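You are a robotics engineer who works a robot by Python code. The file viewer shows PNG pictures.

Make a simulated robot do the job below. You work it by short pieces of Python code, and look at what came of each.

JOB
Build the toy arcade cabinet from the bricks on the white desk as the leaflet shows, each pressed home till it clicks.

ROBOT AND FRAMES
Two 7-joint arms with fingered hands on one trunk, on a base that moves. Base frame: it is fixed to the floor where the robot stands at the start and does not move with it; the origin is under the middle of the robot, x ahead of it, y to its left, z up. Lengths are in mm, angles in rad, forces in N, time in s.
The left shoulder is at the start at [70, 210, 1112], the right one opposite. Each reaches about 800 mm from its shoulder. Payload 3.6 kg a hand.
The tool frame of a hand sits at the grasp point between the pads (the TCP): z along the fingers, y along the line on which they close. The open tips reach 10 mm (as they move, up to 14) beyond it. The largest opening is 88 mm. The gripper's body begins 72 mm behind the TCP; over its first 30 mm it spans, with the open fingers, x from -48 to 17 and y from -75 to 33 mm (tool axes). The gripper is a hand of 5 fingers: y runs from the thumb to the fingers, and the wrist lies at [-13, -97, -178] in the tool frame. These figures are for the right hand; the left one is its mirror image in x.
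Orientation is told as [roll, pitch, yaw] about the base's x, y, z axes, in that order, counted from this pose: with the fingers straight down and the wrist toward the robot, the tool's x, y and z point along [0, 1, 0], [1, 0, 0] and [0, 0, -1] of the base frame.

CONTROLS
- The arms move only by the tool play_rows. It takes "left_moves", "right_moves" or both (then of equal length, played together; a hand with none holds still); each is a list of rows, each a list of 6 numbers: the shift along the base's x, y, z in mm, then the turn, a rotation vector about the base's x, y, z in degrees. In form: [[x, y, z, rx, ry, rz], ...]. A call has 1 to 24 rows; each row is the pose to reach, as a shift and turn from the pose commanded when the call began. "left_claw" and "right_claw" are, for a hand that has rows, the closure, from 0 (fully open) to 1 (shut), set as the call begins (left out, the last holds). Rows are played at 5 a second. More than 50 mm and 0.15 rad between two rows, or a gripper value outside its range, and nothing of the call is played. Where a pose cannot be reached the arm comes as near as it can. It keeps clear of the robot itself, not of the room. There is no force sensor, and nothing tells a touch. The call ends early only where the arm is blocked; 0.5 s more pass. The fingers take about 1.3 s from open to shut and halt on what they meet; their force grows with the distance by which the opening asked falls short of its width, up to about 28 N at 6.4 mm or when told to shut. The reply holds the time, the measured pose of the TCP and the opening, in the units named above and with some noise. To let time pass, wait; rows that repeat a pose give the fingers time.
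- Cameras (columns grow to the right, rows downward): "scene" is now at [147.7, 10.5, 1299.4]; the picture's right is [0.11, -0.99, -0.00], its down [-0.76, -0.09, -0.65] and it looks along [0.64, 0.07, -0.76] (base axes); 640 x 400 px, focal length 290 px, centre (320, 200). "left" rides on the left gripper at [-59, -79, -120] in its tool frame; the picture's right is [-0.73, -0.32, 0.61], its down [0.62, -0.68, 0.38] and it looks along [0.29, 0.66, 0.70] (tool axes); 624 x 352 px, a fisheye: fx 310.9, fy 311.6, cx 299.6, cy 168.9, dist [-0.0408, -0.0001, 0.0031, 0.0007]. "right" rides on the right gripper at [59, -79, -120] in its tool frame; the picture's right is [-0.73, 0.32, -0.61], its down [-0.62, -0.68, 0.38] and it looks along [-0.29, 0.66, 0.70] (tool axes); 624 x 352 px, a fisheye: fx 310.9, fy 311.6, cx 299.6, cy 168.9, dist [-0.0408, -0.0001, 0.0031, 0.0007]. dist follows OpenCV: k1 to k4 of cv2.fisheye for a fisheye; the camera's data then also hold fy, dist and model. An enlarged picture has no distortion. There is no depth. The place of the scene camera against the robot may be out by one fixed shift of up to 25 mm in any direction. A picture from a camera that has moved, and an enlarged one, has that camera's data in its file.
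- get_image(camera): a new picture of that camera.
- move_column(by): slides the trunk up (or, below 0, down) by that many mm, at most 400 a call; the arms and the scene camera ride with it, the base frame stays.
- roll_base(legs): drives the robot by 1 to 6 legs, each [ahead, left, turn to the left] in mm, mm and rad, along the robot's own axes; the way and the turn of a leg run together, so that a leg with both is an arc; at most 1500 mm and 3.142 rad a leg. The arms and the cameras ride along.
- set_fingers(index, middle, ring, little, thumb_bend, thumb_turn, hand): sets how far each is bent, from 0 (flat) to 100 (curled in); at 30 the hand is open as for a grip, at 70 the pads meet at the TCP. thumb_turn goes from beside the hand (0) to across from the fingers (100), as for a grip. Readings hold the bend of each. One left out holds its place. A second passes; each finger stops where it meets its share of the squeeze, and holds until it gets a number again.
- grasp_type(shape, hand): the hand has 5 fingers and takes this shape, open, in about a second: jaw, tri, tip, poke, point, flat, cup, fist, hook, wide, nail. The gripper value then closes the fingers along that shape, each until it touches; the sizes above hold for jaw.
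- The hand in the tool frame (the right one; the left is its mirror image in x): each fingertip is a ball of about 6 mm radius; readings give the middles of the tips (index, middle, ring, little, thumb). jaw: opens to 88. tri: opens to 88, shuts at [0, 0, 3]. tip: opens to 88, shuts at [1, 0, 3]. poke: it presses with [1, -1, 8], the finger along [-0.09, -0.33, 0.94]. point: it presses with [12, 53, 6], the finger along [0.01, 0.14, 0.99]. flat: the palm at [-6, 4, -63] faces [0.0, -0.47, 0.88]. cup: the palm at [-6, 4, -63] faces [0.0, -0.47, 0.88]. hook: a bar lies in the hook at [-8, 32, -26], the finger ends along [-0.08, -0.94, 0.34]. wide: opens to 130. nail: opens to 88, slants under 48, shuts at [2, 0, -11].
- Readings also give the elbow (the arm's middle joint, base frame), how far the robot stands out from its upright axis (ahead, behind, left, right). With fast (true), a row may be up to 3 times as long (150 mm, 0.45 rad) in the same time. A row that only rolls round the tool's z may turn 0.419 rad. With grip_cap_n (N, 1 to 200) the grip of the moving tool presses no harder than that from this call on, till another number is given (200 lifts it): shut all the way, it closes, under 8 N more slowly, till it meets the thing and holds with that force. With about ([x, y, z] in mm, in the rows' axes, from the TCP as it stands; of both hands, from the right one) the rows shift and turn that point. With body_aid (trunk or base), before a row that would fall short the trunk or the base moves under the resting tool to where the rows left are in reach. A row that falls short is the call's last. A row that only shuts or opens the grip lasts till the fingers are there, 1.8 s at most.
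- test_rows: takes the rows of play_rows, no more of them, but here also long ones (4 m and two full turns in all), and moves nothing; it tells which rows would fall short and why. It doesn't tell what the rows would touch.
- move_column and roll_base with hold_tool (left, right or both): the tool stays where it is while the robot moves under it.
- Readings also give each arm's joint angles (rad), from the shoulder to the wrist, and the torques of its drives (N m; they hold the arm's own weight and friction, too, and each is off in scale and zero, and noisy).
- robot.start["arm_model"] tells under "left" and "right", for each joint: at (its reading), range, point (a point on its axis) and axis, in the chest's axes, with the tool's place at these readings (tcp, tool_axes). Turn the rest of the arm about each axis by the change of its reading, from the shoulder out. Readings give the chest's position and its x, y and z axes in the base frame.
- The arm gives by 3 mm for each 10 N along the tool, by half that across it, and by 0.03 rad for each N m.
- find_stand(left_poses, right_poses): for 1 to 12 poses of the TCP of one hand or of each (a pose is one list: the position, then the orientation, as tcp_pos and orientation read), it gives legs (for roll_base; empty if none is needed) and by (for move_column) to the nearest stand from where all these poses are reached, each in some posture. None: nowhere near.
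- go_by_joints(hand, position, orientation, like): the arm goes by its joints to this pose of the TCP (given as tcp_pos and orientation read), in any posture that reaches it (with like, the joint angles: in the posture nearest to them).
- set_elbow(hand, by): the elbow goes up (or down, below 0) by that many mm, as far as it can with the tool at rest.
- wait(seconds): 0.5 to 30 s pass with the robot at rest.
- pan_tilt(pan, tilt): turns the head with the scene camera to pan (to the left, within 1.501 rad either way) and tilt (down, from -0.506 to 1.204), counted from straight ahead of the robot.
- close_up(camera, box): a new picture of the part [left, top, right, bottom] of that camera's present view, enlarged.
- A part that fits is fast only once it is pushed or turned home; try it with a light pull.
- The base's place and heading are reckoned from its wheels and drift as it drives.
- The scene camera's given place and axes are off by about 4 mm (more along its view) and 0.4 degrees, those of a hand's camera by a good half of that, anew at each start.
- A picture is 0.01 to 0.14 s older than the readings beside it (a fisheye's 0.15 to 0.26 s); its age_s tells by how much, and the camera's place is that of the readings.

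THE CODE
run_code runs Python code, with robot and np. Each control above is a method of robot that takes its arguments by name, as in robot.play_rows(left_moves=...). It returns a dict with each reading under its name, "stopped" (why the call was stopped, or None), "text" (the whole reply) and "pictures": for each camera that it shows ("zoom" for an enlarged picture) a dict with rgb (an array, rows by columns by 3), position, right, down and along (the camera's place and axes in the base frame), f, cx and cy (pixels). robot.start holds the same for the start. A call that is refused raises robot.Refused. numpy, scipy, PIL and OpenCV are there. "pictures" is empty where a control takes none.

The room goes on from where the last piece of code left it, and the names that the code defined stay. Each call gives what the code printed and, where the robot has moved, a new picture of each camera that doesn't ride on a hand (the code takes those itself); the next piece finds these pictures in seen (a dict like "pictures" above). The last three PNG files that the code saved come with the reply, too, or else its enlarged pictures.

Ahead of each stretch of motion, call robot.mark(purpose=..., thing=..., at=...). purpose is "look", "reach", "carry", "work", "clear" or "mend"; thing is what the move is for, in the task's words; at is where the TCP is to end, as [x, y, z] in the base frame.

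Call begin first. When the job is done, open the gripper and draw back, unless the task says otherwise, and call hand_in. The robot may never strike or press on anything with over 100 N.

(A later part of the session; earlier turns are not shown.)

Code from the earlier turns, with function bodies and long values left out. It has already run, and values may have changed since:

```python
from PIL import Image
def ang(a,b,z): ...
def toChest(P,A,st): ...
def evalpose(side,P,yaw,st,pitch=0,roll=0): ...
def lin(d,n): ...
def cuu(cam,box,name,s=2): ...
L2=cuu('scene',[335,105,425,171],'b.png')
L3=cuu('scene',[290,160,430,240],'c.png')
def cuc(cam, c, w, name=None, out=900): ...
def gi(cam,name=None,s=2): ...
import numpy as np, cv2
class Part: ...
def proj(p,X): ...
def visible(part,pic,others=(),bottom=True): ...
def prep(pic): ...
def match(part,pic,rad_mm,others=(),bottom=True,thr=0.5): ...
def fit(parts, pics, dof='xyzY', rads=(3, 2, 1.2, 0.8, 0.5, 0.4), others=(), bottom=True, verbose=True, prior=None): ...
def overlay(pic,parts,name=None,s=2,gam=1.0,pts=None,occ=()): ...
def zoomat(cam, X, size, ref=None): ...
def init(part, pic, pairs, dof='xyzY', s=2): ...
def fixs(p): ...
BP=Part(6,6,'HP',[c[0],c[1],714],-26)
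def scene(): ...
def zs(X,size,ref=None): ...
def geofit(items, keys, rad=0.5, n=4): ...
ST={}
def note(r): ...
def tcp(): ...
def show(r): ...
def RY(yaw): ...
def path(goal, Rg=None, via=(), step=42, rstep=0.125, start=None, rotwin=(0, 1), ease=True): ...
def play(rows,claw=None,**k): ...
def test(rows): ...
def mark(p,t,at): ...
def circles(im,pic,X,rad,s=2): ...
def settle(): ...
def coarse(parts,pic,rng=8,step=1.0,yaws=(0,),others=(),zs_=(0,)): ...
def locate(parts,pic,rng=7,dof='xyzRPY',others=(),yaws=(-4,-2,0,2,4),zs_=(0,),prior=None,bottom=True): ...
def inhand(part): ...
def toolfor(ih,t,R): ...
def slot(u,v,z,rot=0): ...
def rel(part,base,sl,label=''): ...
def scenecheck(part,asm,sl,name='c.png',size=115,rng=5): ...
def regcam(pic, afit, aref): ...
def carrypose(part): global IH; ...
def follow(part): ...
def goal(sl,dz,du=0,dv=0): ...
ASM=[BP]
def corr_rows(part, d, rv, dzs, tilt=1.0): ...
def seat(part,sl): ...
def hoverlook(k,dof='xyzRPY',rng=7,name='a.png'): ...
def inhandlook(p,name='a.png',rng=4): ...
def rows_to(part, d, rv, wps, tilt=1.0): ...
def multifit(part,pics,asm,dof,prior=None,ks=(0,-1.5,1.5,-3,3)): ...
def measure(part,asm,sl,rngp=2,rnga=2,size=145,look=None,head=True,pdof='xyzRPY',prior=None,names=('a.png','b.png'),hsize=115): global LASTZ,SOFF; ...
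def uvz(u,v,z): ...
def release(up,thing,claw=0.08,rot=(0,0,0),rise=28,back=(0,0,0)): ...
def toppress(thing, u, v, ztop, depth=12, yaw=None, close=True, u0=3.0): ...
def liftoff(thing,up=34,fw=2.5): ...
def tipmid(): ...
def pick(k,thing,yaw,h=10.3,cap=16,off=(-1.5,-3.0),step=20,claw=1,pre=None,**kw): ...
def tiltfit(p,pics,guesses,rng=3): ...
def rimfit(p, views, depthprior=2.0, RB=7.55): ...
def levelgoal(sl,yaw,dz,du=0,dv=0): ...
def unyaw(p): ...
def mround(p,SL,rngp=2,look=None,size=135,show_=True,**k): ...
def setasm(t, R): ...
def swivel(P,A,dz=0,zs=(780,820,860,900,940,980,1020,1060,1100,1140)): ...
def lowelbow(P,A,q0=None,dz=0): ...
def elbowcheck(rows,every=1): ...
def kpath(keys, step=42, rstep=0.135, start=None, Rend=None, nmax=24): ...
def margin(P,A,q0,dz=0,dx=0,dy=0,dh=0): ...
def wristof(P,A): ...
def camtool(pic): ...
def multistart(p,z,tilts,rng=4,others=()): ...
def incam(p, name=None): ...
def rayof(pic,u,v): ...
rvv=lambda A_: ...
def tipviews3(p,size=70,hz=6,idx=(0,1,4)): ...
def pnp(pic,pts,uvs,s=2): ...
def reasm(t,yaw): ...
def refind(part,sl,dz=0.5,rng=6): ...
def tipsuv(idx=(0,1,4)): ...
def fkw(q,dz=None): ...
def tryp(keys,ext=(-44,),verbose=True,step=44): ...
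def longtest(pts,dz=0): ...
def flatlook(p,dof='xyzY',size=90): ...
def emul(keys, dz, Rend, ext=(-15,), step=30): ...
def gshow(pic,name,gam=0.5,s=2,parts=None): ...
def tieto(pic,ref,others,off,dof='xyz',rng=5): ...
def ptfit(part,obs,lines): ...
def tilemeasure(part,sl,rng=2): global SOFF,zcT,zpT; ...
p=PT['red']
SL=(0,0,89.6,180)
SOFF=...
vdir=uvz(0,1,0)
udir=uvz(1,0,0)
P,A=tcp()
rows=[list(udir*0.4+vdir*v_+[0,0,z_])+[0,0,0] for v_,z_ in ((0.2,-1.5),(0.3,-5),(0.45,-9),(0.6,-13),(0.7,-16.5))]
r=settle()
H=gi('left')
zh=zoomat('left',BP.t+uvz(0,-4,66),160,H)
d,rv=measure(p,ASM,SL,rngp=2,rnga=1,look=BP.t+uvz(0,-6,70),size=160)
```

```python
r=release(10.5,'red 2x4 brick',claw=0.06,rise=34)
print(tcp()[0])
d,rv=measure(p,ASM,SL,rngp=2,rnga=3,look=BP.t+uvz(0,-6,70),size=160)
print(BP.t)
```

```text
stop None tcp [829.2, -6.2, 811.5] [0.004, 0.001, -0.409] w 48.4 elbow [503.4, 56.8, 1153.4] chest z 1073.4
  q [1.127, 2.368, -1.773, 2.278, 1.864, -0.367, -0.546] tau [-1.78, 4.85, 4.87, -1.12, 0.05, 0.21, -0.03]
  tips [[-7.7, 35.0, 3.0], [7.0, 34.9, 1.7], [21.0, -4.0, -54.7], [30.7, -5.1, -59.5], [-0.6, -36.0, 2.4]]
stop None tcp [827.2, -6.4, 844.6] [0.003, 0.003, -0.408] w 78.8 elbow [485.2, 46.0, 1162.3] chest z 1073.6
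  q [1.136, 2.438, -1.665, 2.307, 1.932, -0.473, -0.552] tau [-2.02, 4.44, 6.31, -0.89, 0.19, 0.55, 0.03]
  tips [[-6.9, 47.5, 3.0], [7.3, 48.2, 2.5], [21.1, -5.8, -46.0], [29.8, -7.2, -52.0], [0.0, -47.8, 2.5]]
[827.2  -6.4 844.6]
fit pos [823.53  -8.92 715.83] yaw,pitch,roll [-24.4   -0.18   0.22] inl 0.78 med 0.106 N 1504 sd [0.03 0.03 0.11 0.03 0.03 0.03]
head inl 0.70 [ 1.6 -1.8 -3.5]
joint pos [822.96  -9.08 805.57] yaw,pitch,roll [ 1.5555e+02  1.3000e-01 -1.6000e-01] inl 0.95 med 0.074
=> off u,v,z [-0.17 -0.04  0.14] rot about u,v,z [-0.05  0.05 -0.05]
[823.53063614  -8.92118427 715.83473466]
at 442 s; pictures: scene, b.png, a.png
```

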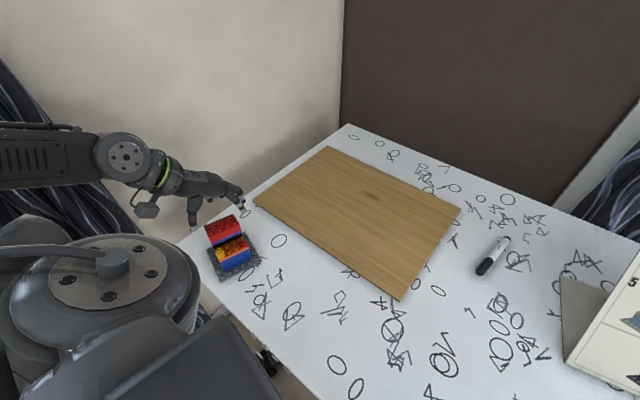

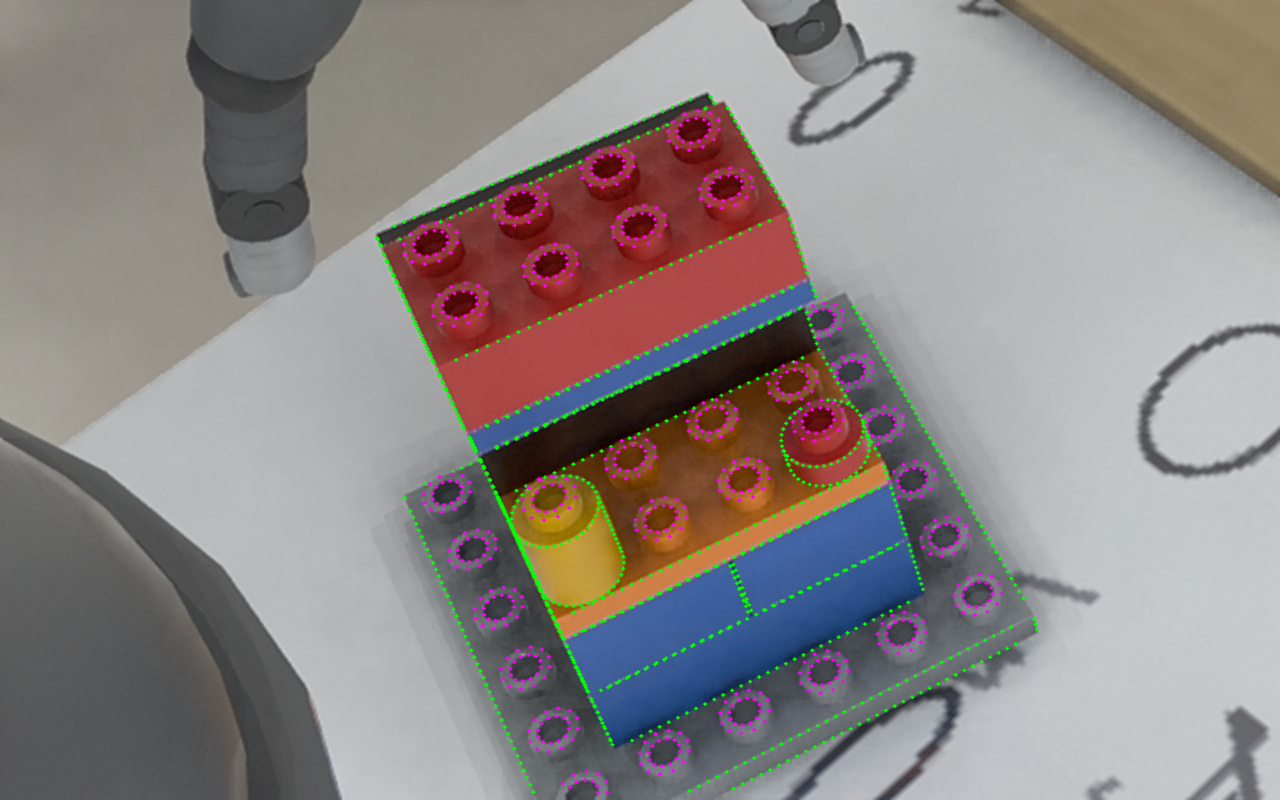

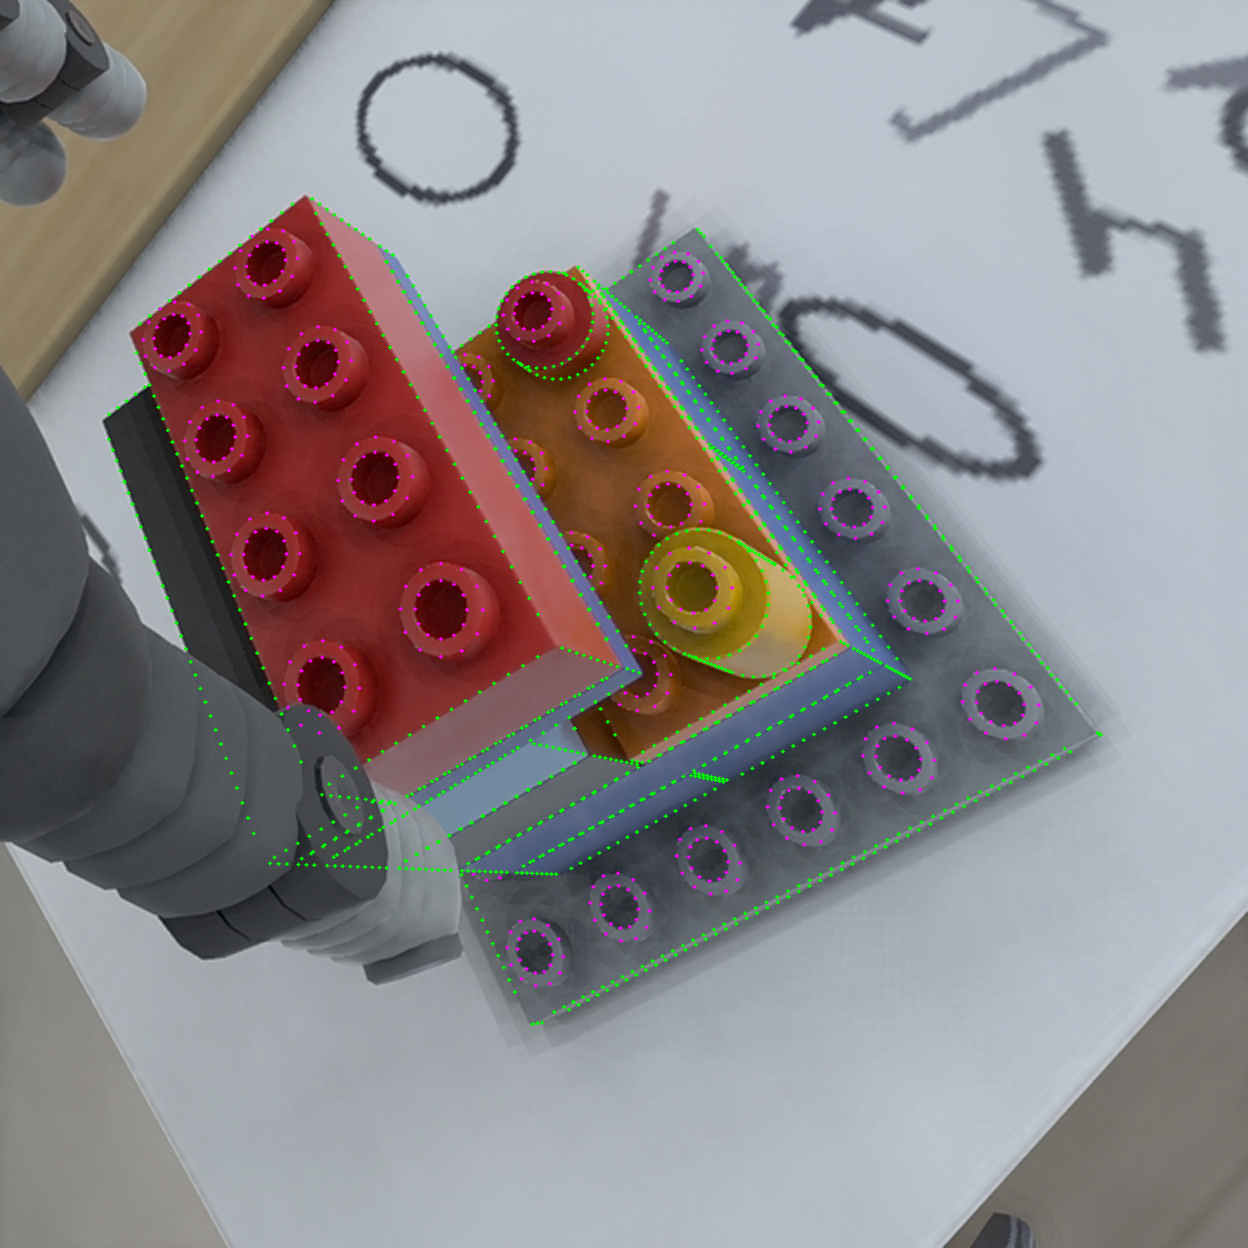

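```python
seat(p,SL)
import os,glob,time
print(os.getcwd())
for f in sorted(glob.glob('*.png'),key=os.path.getmtime): print(f, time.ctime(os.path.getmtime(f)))
H=gi('left')
z1=zoomat('left',BP.t+uvz(-32,10,60),80,H);gshow(z1,'a.png',0.6,2)
z2=zs(BP.t+uvz(0,0,55),130);gshow(z2,'b.png',0.6,2)
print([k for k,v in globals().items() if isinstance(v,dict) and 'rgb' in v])
```

```text
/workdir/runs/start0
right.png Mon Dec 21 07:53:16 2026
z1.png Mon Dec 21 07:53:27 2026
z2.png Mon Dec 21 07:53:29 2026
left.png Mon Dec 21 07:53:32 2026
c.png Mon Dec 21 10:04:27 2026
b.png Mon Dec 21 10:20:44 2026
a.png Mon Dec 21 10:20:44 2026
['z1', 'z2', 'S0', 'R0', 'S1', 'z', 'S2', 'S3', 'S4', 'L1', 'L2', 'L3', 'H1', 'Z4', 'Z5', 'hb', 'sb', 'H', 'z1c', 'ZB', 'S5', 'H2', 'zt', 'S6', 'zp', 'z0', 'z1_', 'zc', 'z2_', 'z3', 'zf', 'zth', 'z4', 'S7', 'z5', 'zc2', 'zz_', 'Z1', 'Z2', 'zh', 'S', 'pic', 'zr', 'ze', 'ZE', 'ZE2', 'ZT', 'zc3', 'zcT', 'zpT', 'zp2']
at 442 s; pictures: a.png, b.png
```

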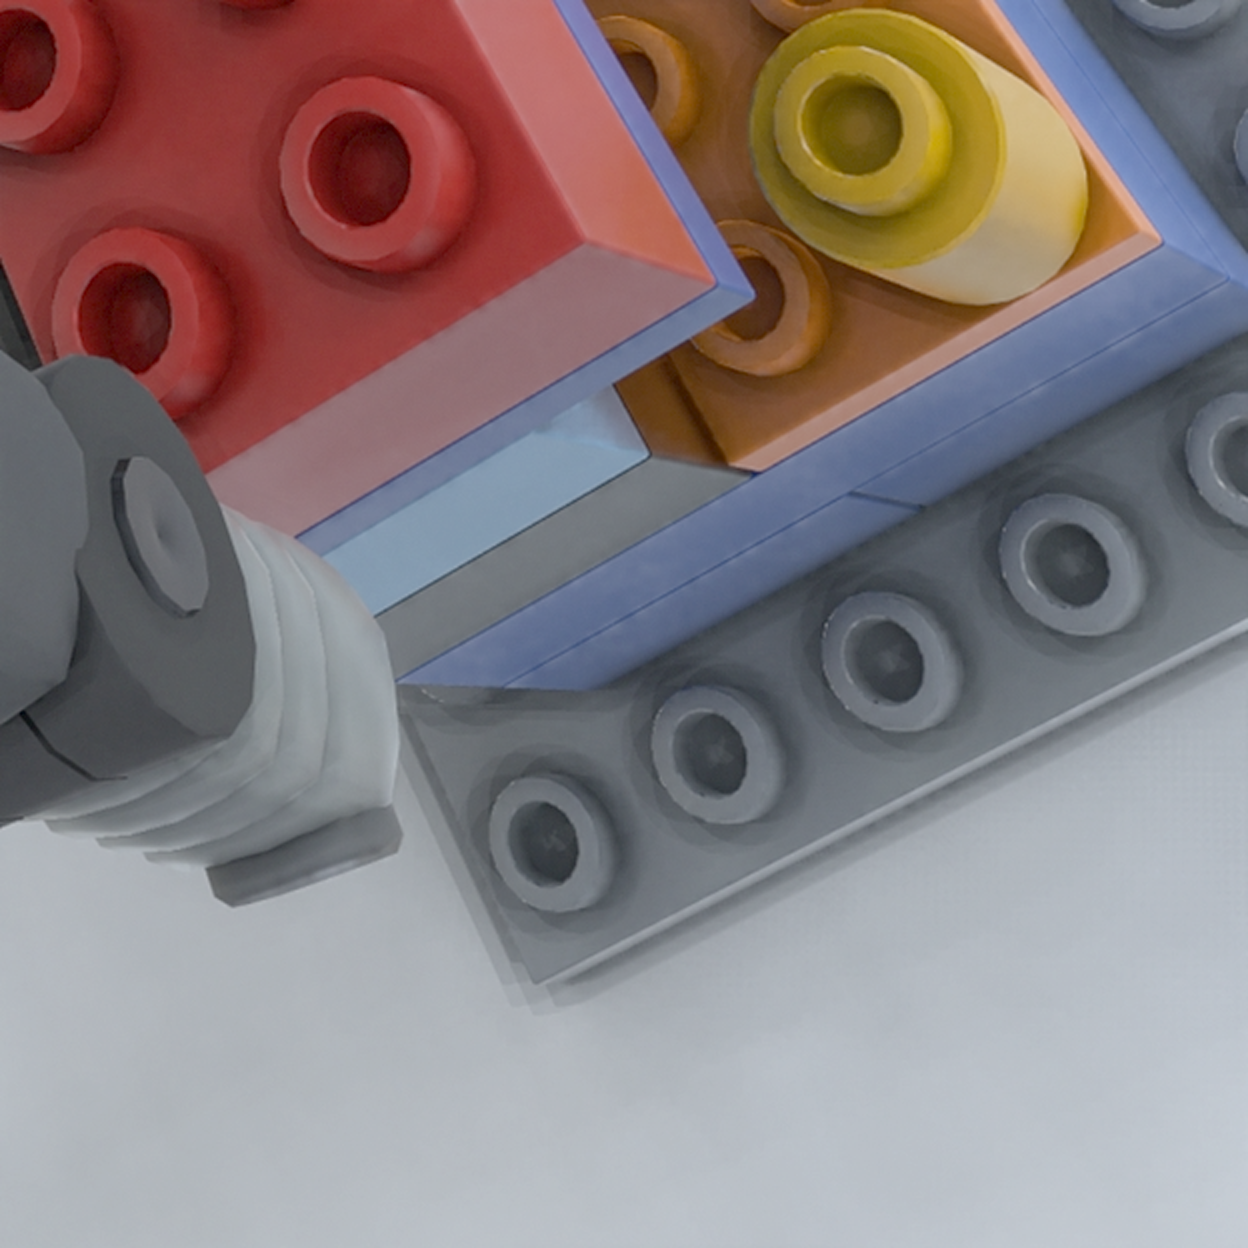

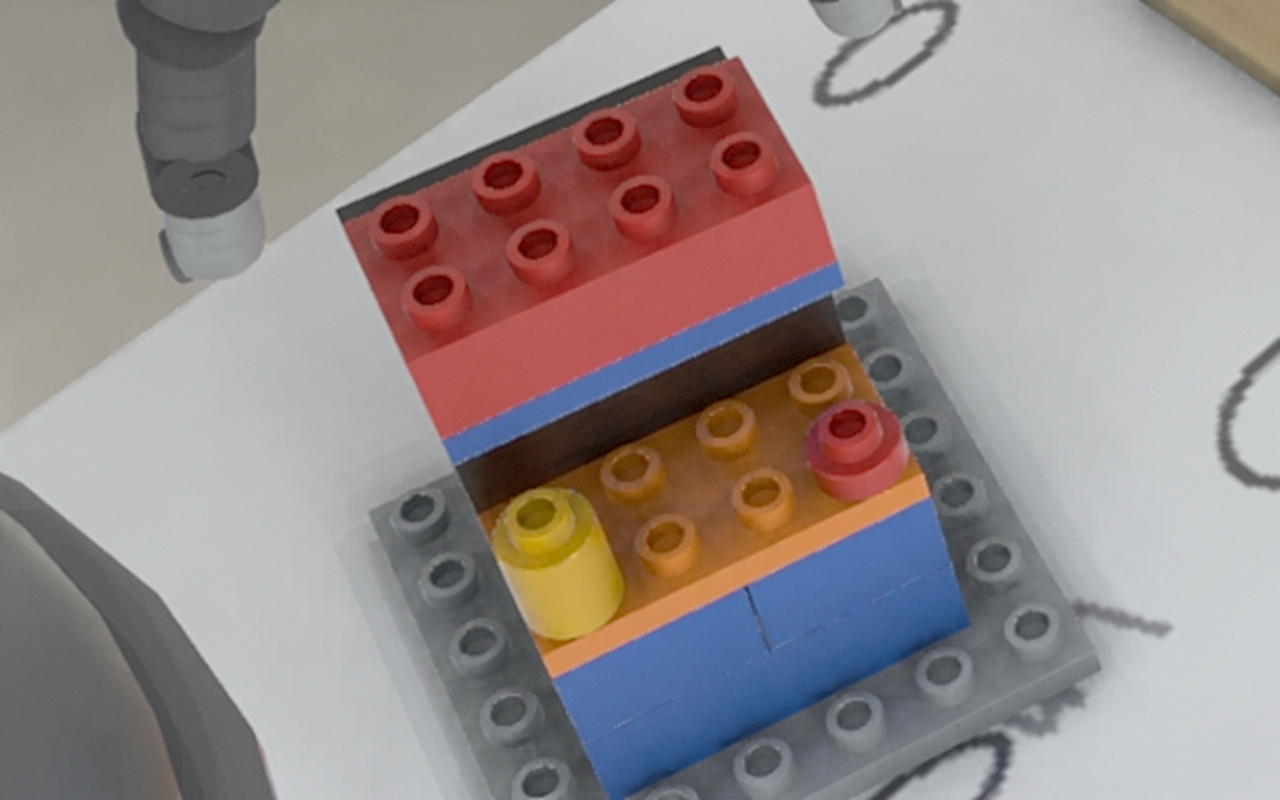

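```python
names=['S0','R0','S1','S2','S3','S4','L1','L2','L3','H1','Z4','Z5','hb','sb','z1c','ZB','z','Z1','Z2']
th=[]
for n in names:
    im=cv2.resize(globals()[n]['rgb'],(320,200));im=np.ascontiguousarray(im);cv2.putText(im,n,(5,20),0,0.7,(255,0,255),2);th.append(im)
while len(th)%4: th.append(np.zeros_like(th[0]))
Image.fromarray(np.vstack([np.hstack(th[i:i+4]) for i in range(0,len(th),4)])).save('a.png')
Image.open('z1.png').save('b.png');Image.open('z2.png').save('c.png')
```

```text
at 442 s; pictures: a.png, b.png, c.png
```

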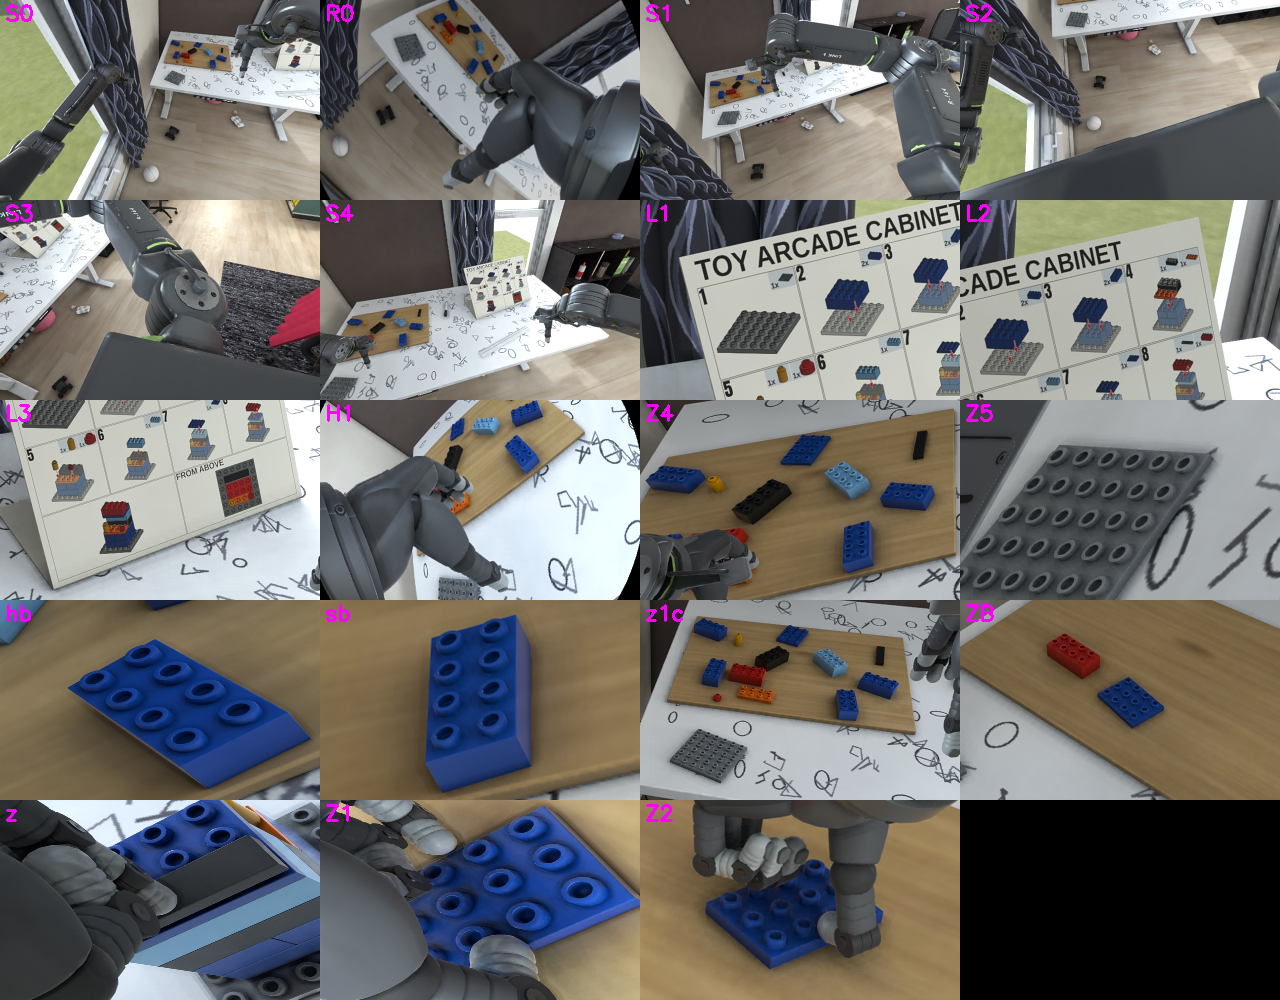

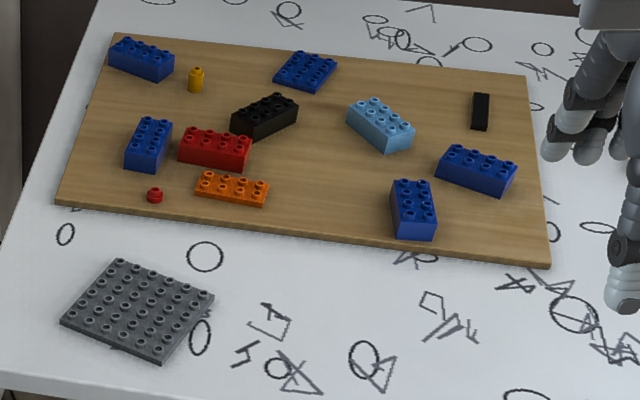

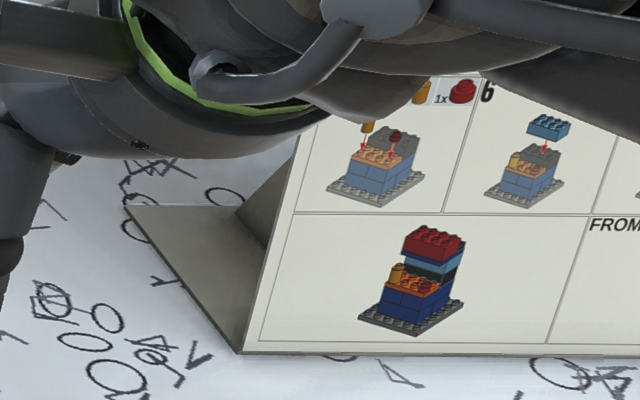

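```python
Image.fromarray(cv2.resize(L3['rgb'],None,fx=2.4,fy=2.4,interpolation=cv2.INTER_CUBIC)).save('a.png')
Image.fromarray(cv2.resize(L2['rgb'],None,fx=2.2,fy=2.2,interpolation=cv2.INTER_CUBIC)).save('b.png')
for q in ASM:
    d=ASM[0].R.T@(q.t-ASM[0].t);print(getattr(q,'name',None),d.round(1),q.half,q.H)
print(ST['left_tcp_pos'],ST['left_orientation'],ST['right_tcp_pos'])
print({k:v for k,v in ST.items() if k not in ('text','pictures')})
```

```text
None [0. 0. 0.] [47.69 47.69] 6.15
None [  0.  -16.    6.4] [31.69 15.69] 19.0
None [ 0.  16.   6.4] [31.69 15.69] 19.0
None [16.  -0.  25.6] [31.69 15.69] 19.0
None [-16.    0.   25.6] [31.69 15.69] 19.0
None [  0.  -16.   44.8] [31.69 15.69] 6.15
None [ 0.  16.  44.8] [31.69 15.69] 19.0
None [ 24.  -24.   51.2] [7.55 7.55] 6.15
None [-24.  -24.   51.2] [7.55 7.55] 19.0
None [-0. 16. 64.] [31.69 15.69] 19.0
None [-0.   8.  83.2] [31.69 23.69] 6.15
None [-0.  24.  89.6] [31.69  7.69] 6.15
None [ 0.   0.  89.6] [31.69 15.69] 19.0
[827.2, -6.4, 844.6] [0.003, 0.003, -0.408] [756.4, -859.1, 939.4]
{'stopped': None, 't': 442.1, 'left_tcp_pos': [827.2, -6.4, 844.6], 'left_orientation': [0.003, 0.003, -0.408], 'left_width': 78.8, 'left_shape': 'tri', 'left_bend': [33.0, 32.0, 95.0, 96.0, 36.0, 98.0], 'left_fingertips': [[-6.9, 47.5, 3.0], [7.3, 48.2, 2.5], [21.1, -5.8, -46.0], [29.8, -7.2, -52.0], [0.0, -47.8, 2.5]], 'left_joint angles': [1.136, 2.438, -1.665, 2.307, 1.932, -0.473, -0.552], 'left_joint torques': [-2.02, 4.44, 6.31, -0.89, 0.19, 0.55, 0.03], 'left_elbow': [485.2, 46.0, 1162.3], 'right_tcp_pos': [756.4, -859.1, 939.4], 'right_orientation': [0.002, 0.006, -0.624], 'right_width': 87.5, 'right_shape': 'jaw', 'right_bend': [30.0, 30.0, 30.0, 30.0, 30.0, 97.0], 'right_fingertips': [[5.5, 49.2, 1.8], [-8.7, 49.9, 3.1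], [-23.2, 49.6, 0.0], [-36.9, 47.9, -16.0], [0.5, -50.4, 1.1]], 'right_joint angles': [1.299, 1.733, -1.134, 2.442, -1.983, 1.34, -2.025], 'right_joint torques': [4.08, 2.29, 5.64, -0.43, -0.45, -0.33, -0.06], 'right_elbow': [395.3, -911.8, 1092.1], 'trunk travel left (down, up)': [-609.0, 331.0], 'robot x, y, heading': [492.6, -402.0, -0.274], 'stands out': [442.0, 267.0, 547.0, 586.0], 'chest position': [491.2, -401.3, 1073.6], 'chest axes': [[0.9621, -0.2727, -0.0002], [0.2727, 0.9621, -0.0001], [0.0003, 0.0, 1.0]], 'head pan, tilt': [0.85, 0.799], "left joints allow a turn about the tool's z of": [2.967, -0.175]}
at 442 s; pictures: a.png, b.png
```

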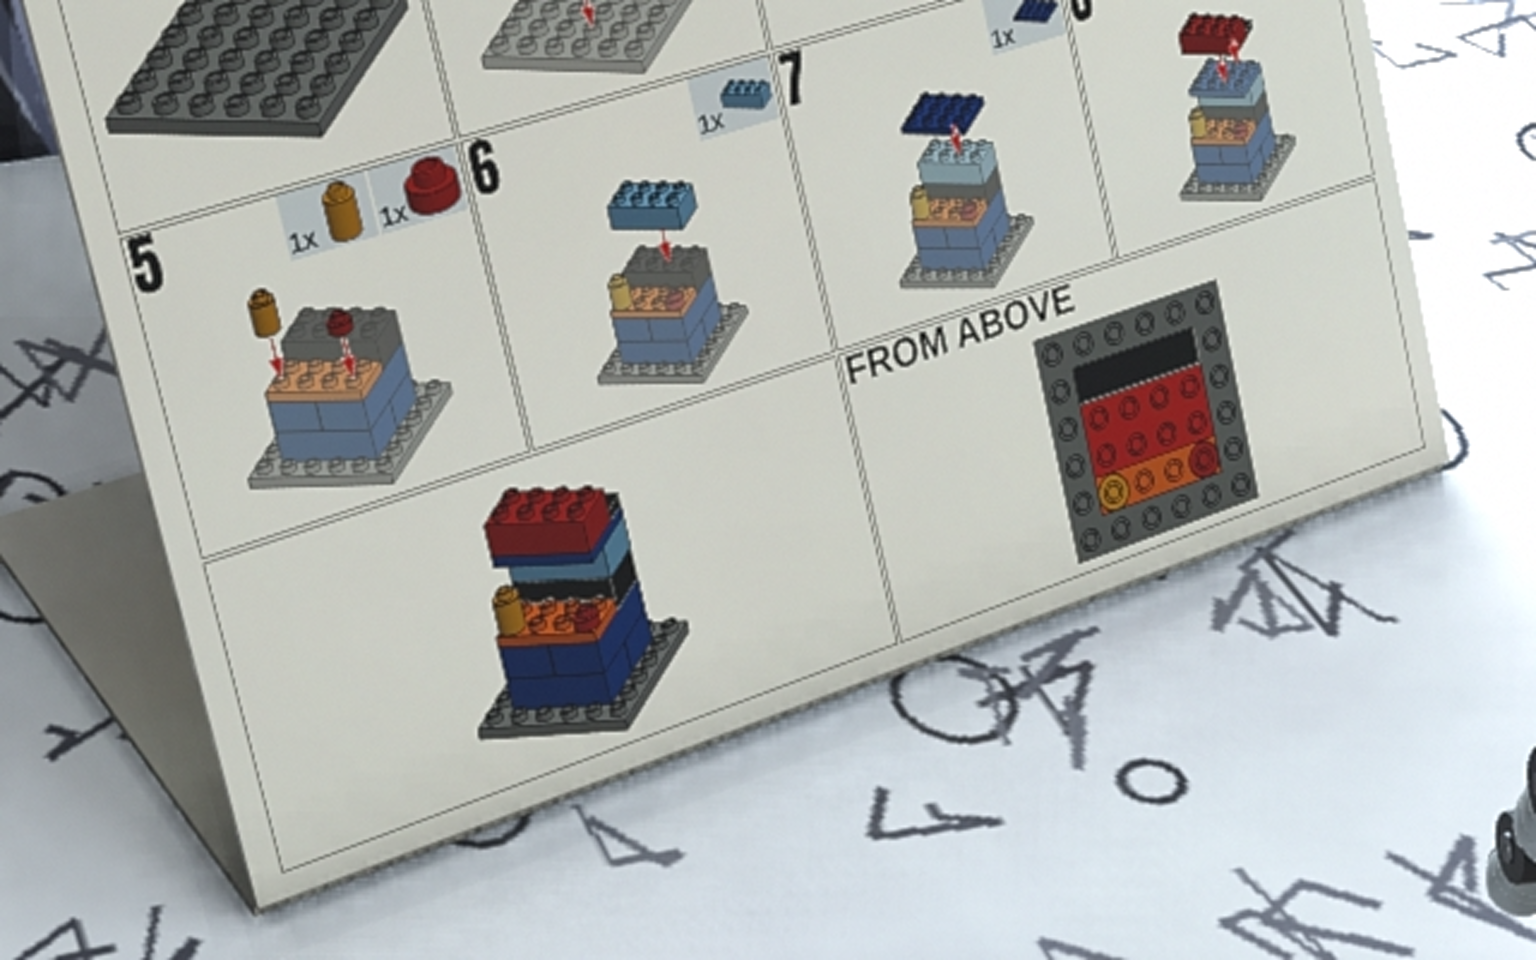

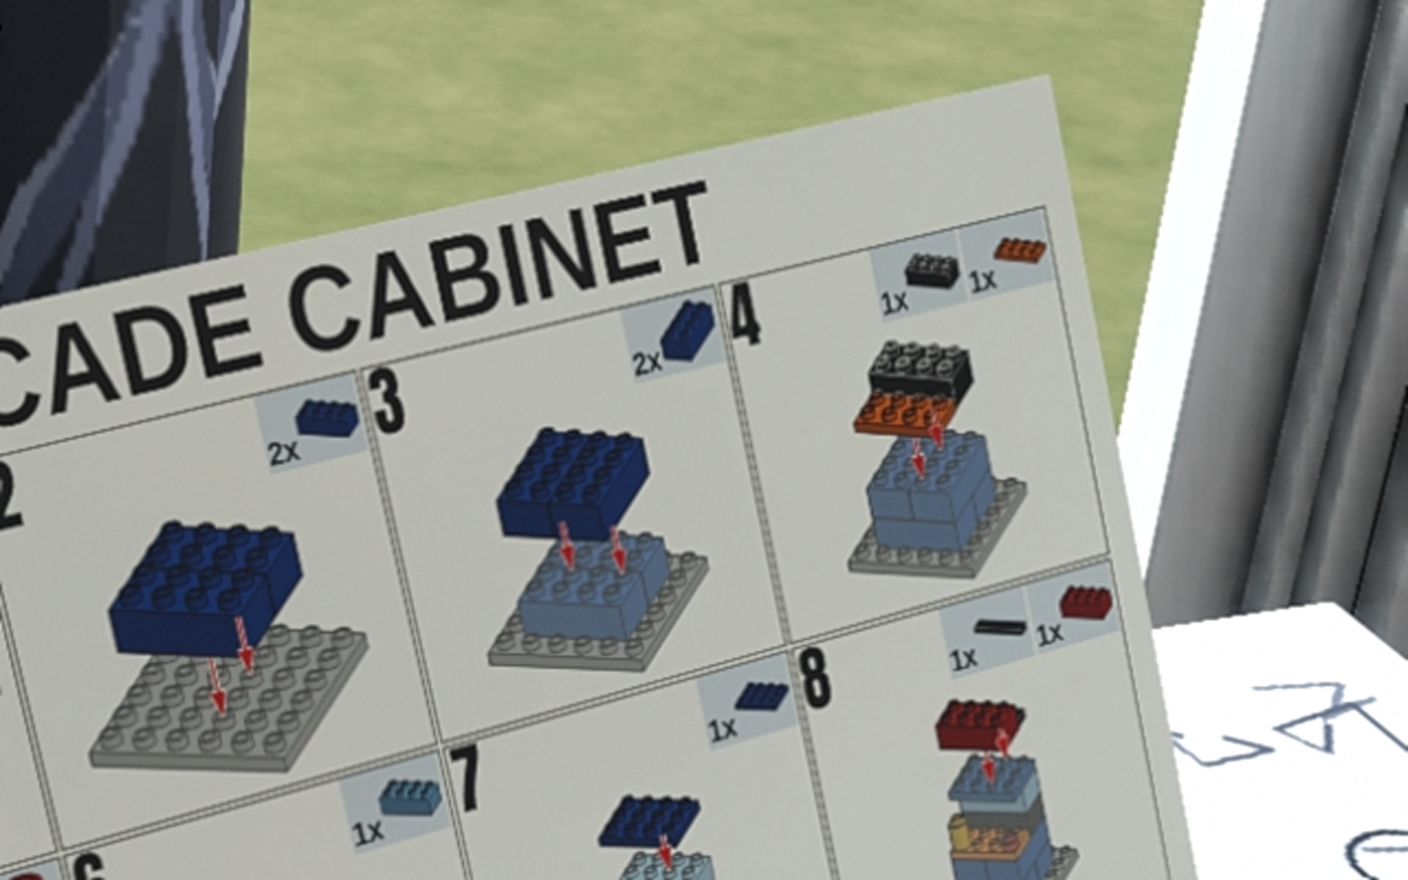

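```python
keys=[((822,-6,880),-20),((790,-10,925),-10),((735,-20,950),0)]
rows=kpath(keys,step=36)
print(np.round(rows,1))
ok=test(rows)
```

```text
[[-9.000e-01  3.000e-01  1.350e+01 -0.000e+00 -0.000e+00  1.000e+00]
 [-5.300e+00  4.000e-01  3.600e+01 -0.000e+00 -0.000e+00  3.500e+00]
 [-1.750e+01 -9.000e-01  5.990e+01 -1.000e-01 -1.000e-01  7.900e+00]
 [-3.590e+01 -3.400e+00  7.940e+01 -1.000e-01 -1.000e-01  1.310e+01]
 [-5.840e+01 -7.100e+00  9.390e+01 -2.000e-01 -1.000e-01  1.790e+01]
 [-7.930e+01 -1.110e+01  1.023e+02 -2.000e-01 -1.000e-01  2.140e+01]
 [-9.220e+01 -1.360e+01  1.054e+02 -2.000e-01 -1.000e-01  2.340e+01]]
left hand would fall short: row 3, 4, 5, 6, 7 (row 3: joint 2 at its end (1 is at the shoulder); short by 14.0 mm and 0.035 rad; the last pose is in reach with the trunk moved by -100.0 mm; with body_aid the robot looks for a place from which the rows are in reach)
left fingertips at the last pose, as now bent (base frame): [[783.0, -27.0, 946.0], [784.0, -13.0, 946.0], [730.0, 1.0, 995.0], [729.0, 10.0, 1001.0], [688.0, -20.0, 947.0]]
at 442 s; pictures: scene
```

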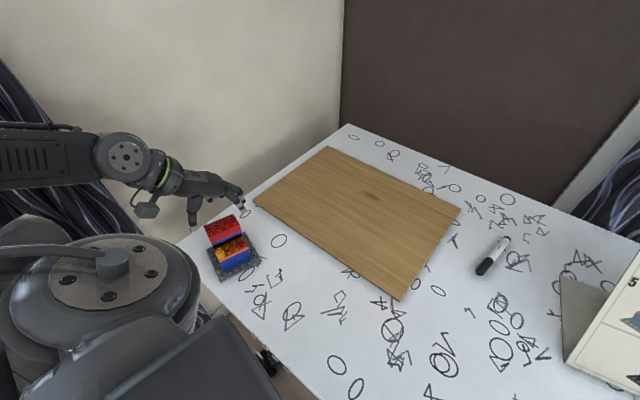

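```python
for keys in ([((826,0,875),-15),((805,30,905),5),((765,55,925),25)],
             [((826,-2,872),-12),((805,10,900),12),((755,20,920),35)],
             [((828,4,875),-16),((820,45,905),0),((790,90,925),15)]):
    rows=kpath(keys,step=36);print(keys,len(rows));test(rows)
```

```text
[((826, 0, 875), -15), ((805, 30, 905), 5), ((765, 55, 925), 25)] 9
left hand would fall short: row 4, 5, 6, 7, 8, 9 (row 4: joint 2 at its end (1 is at the shoulder); short by 14.0 mm and 0.105 rad; another posture of the arm reaches the last pose; with body_aid the robot looks for a place from which the rows are in reach)
left fingertips at the last pose, as now bent (base frame): [[812.0, 69.0, 921.0], [807.0, 82.0, 921.0], [752.0, 72.0, 970.0], [747.0, 79.0, 976.0], [723.0, 35.0, 922.0]]
[((826, -2, 872), -12), ((805, 10, 900), 12), ((755, 20, 920), 35)] 10
left hand would fall short: row 4, 5, 6, 7, 8, 9, 10 (row 4: joint 2 at its end (1 is at the shoulder); short by 4.0 mm and 0.035 rad; the last pose is in reach with the trunk moved by -150.0 mm; with body_aid the robot looks for a place from which the rows are in reach)
left fingertips at the last pose, as now bent (base frame): [[799.0, 41.0, 916.0], [791.0, 53.0, 916.0], [739.0, 34.0, 965.0], [733.0, 41.0, 971.0], [717.0, -7.0, 917.0]]
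[((828, 4, 875), -16), ((820, 45, 905), 0), ((790, 90, 925), 15)] 7
left hand would fall short: row 4, 5, 6, 7 (row 4: joint 2 at its end (1 is at the shoulder); short by 6.0 mm and 0.035 rad; another posture of the arm reaches the last pose; with body_aid the robot looks for a place from which the rows are in reach)
left fingertips at the last pose, as now bent (base frame): [[838.0, 96.0, 921.0], [836.0, 109.0, 921.0], [780.0, 109.0, 970.0], [776.0, 117.0, 976.0], [745.0, 78.0, 922.0]]
at 442 s; pictures: scene
```

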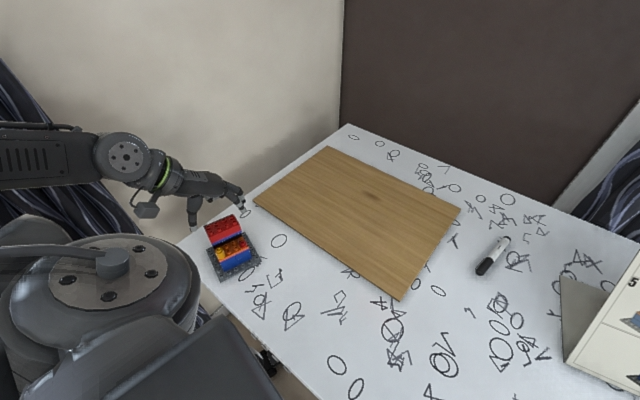

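```python
mark('clear','toy arcade cabinet',tcp()[0]+[0,0,130])
r=note(robot.move_column(by=130));show(r)
S=robot.get_image(camera='scene')['pictures']['scene']
H=gi('left')
z2=zs(BP.t+uvz(0,0,55),160,S);gshow(z2,'b.png',0.6,2)
z1=zoomat('left',BP.t+uvz(0,0,60),170,H);gshow(z1,'a.png',0.6,2)
```

```text
stop None tcp [827.5, -6.3, 972.5] [0.001, 0.003, -0.408] w 78.8 elbow [485.8, 47.0, 1290.6] chest z 1203.4
  q [1.141, 2.436, -1.665, 2.306, 1.929, -0.478, -0.55] tau [-2.54, 4.4, 6.76, -0.34, 0.21, 0.46, 0.11]
  tips [[-6.9, 47.5, 3.0], [7.3, 48.2, 2.5], [21.1, -5.8, -46.0], [29.8, -7.2, -52.0], [0.0, -47.8, 2.5]]
at 444 s; pictures: scene, b.png, a.png
```

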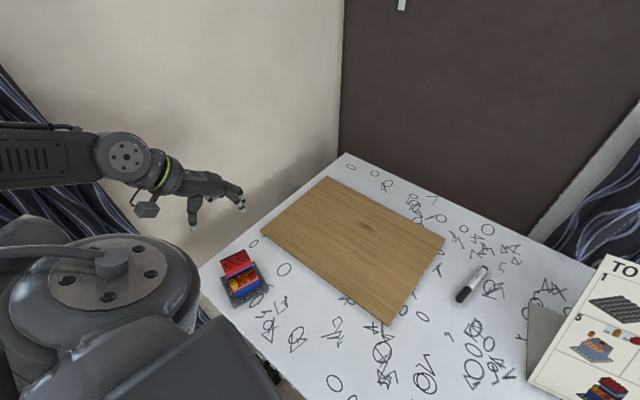

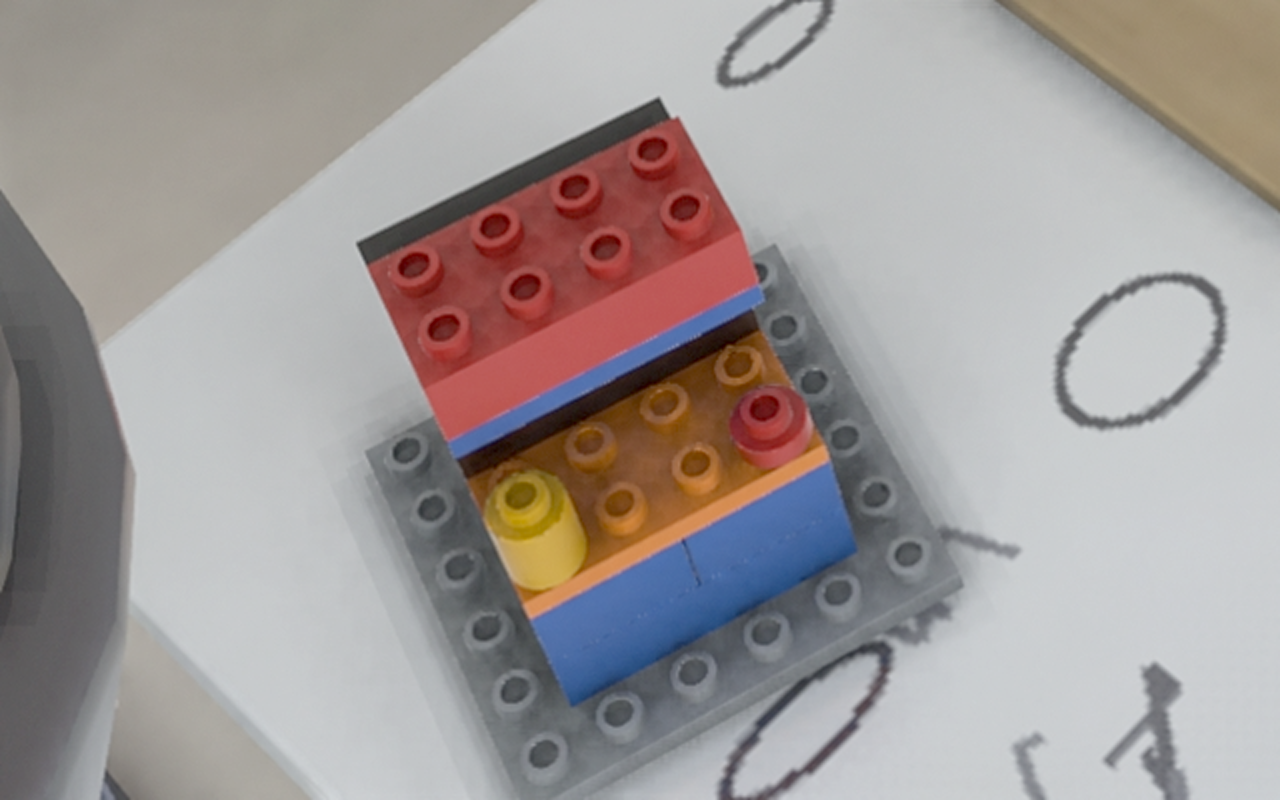

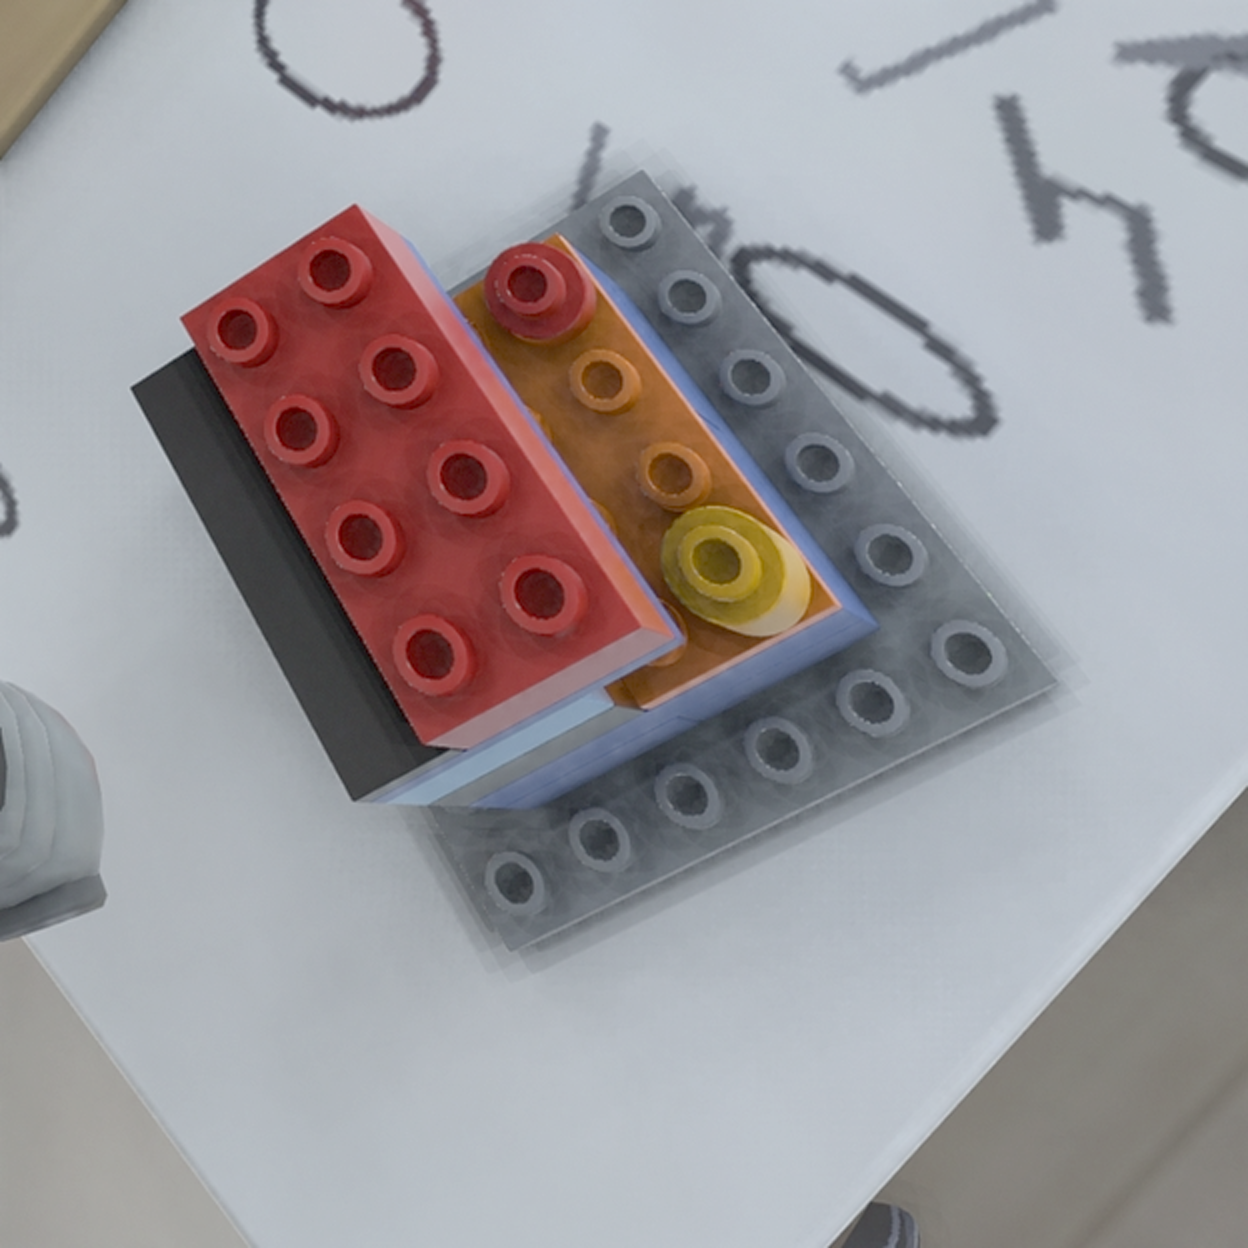

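```python
A=[q.copy() for q in ASM]
zh=zoomat('left',BP.t+uvz(0,0,60),150,H)
locate(A,zh,rng=3,yaws=(0,))
overlay(zh,A,'a.png',gam=0.6)
zc=zs(BP.t+uvz(0,0,55),150,S)
A2=[q.copy() for q in ASM]
for q in A2: q.t=q.t+SOFF
coarse(A2,zc,4,1.0)
s=fit(A2,[zc],'xyzRPY',rads=(1.5,1.0,0.7,0.5),verbose=False,prior=[9,9,9,0.15,0.15,1]);print(s)
overlay(zc,A2,'b.png',gam=0.6)
```

```text
fit pos [823.08  -9.   716.39] yaw,pitch,roll [-24.38  -0.09   0.13] inl 0.83 med 0.092 N 1851 sd [0.03 0.03 0.13 0.02 0.02 0.03]
{'inl': 0.7819347942276857, 'med': 0.10846810979893158, 'N': 1871, 'sd': array([0.06, 0.11, 0.21, 0.03, 0.02, 0.03])}
at 444 s; pictures: a.png, b.png
```

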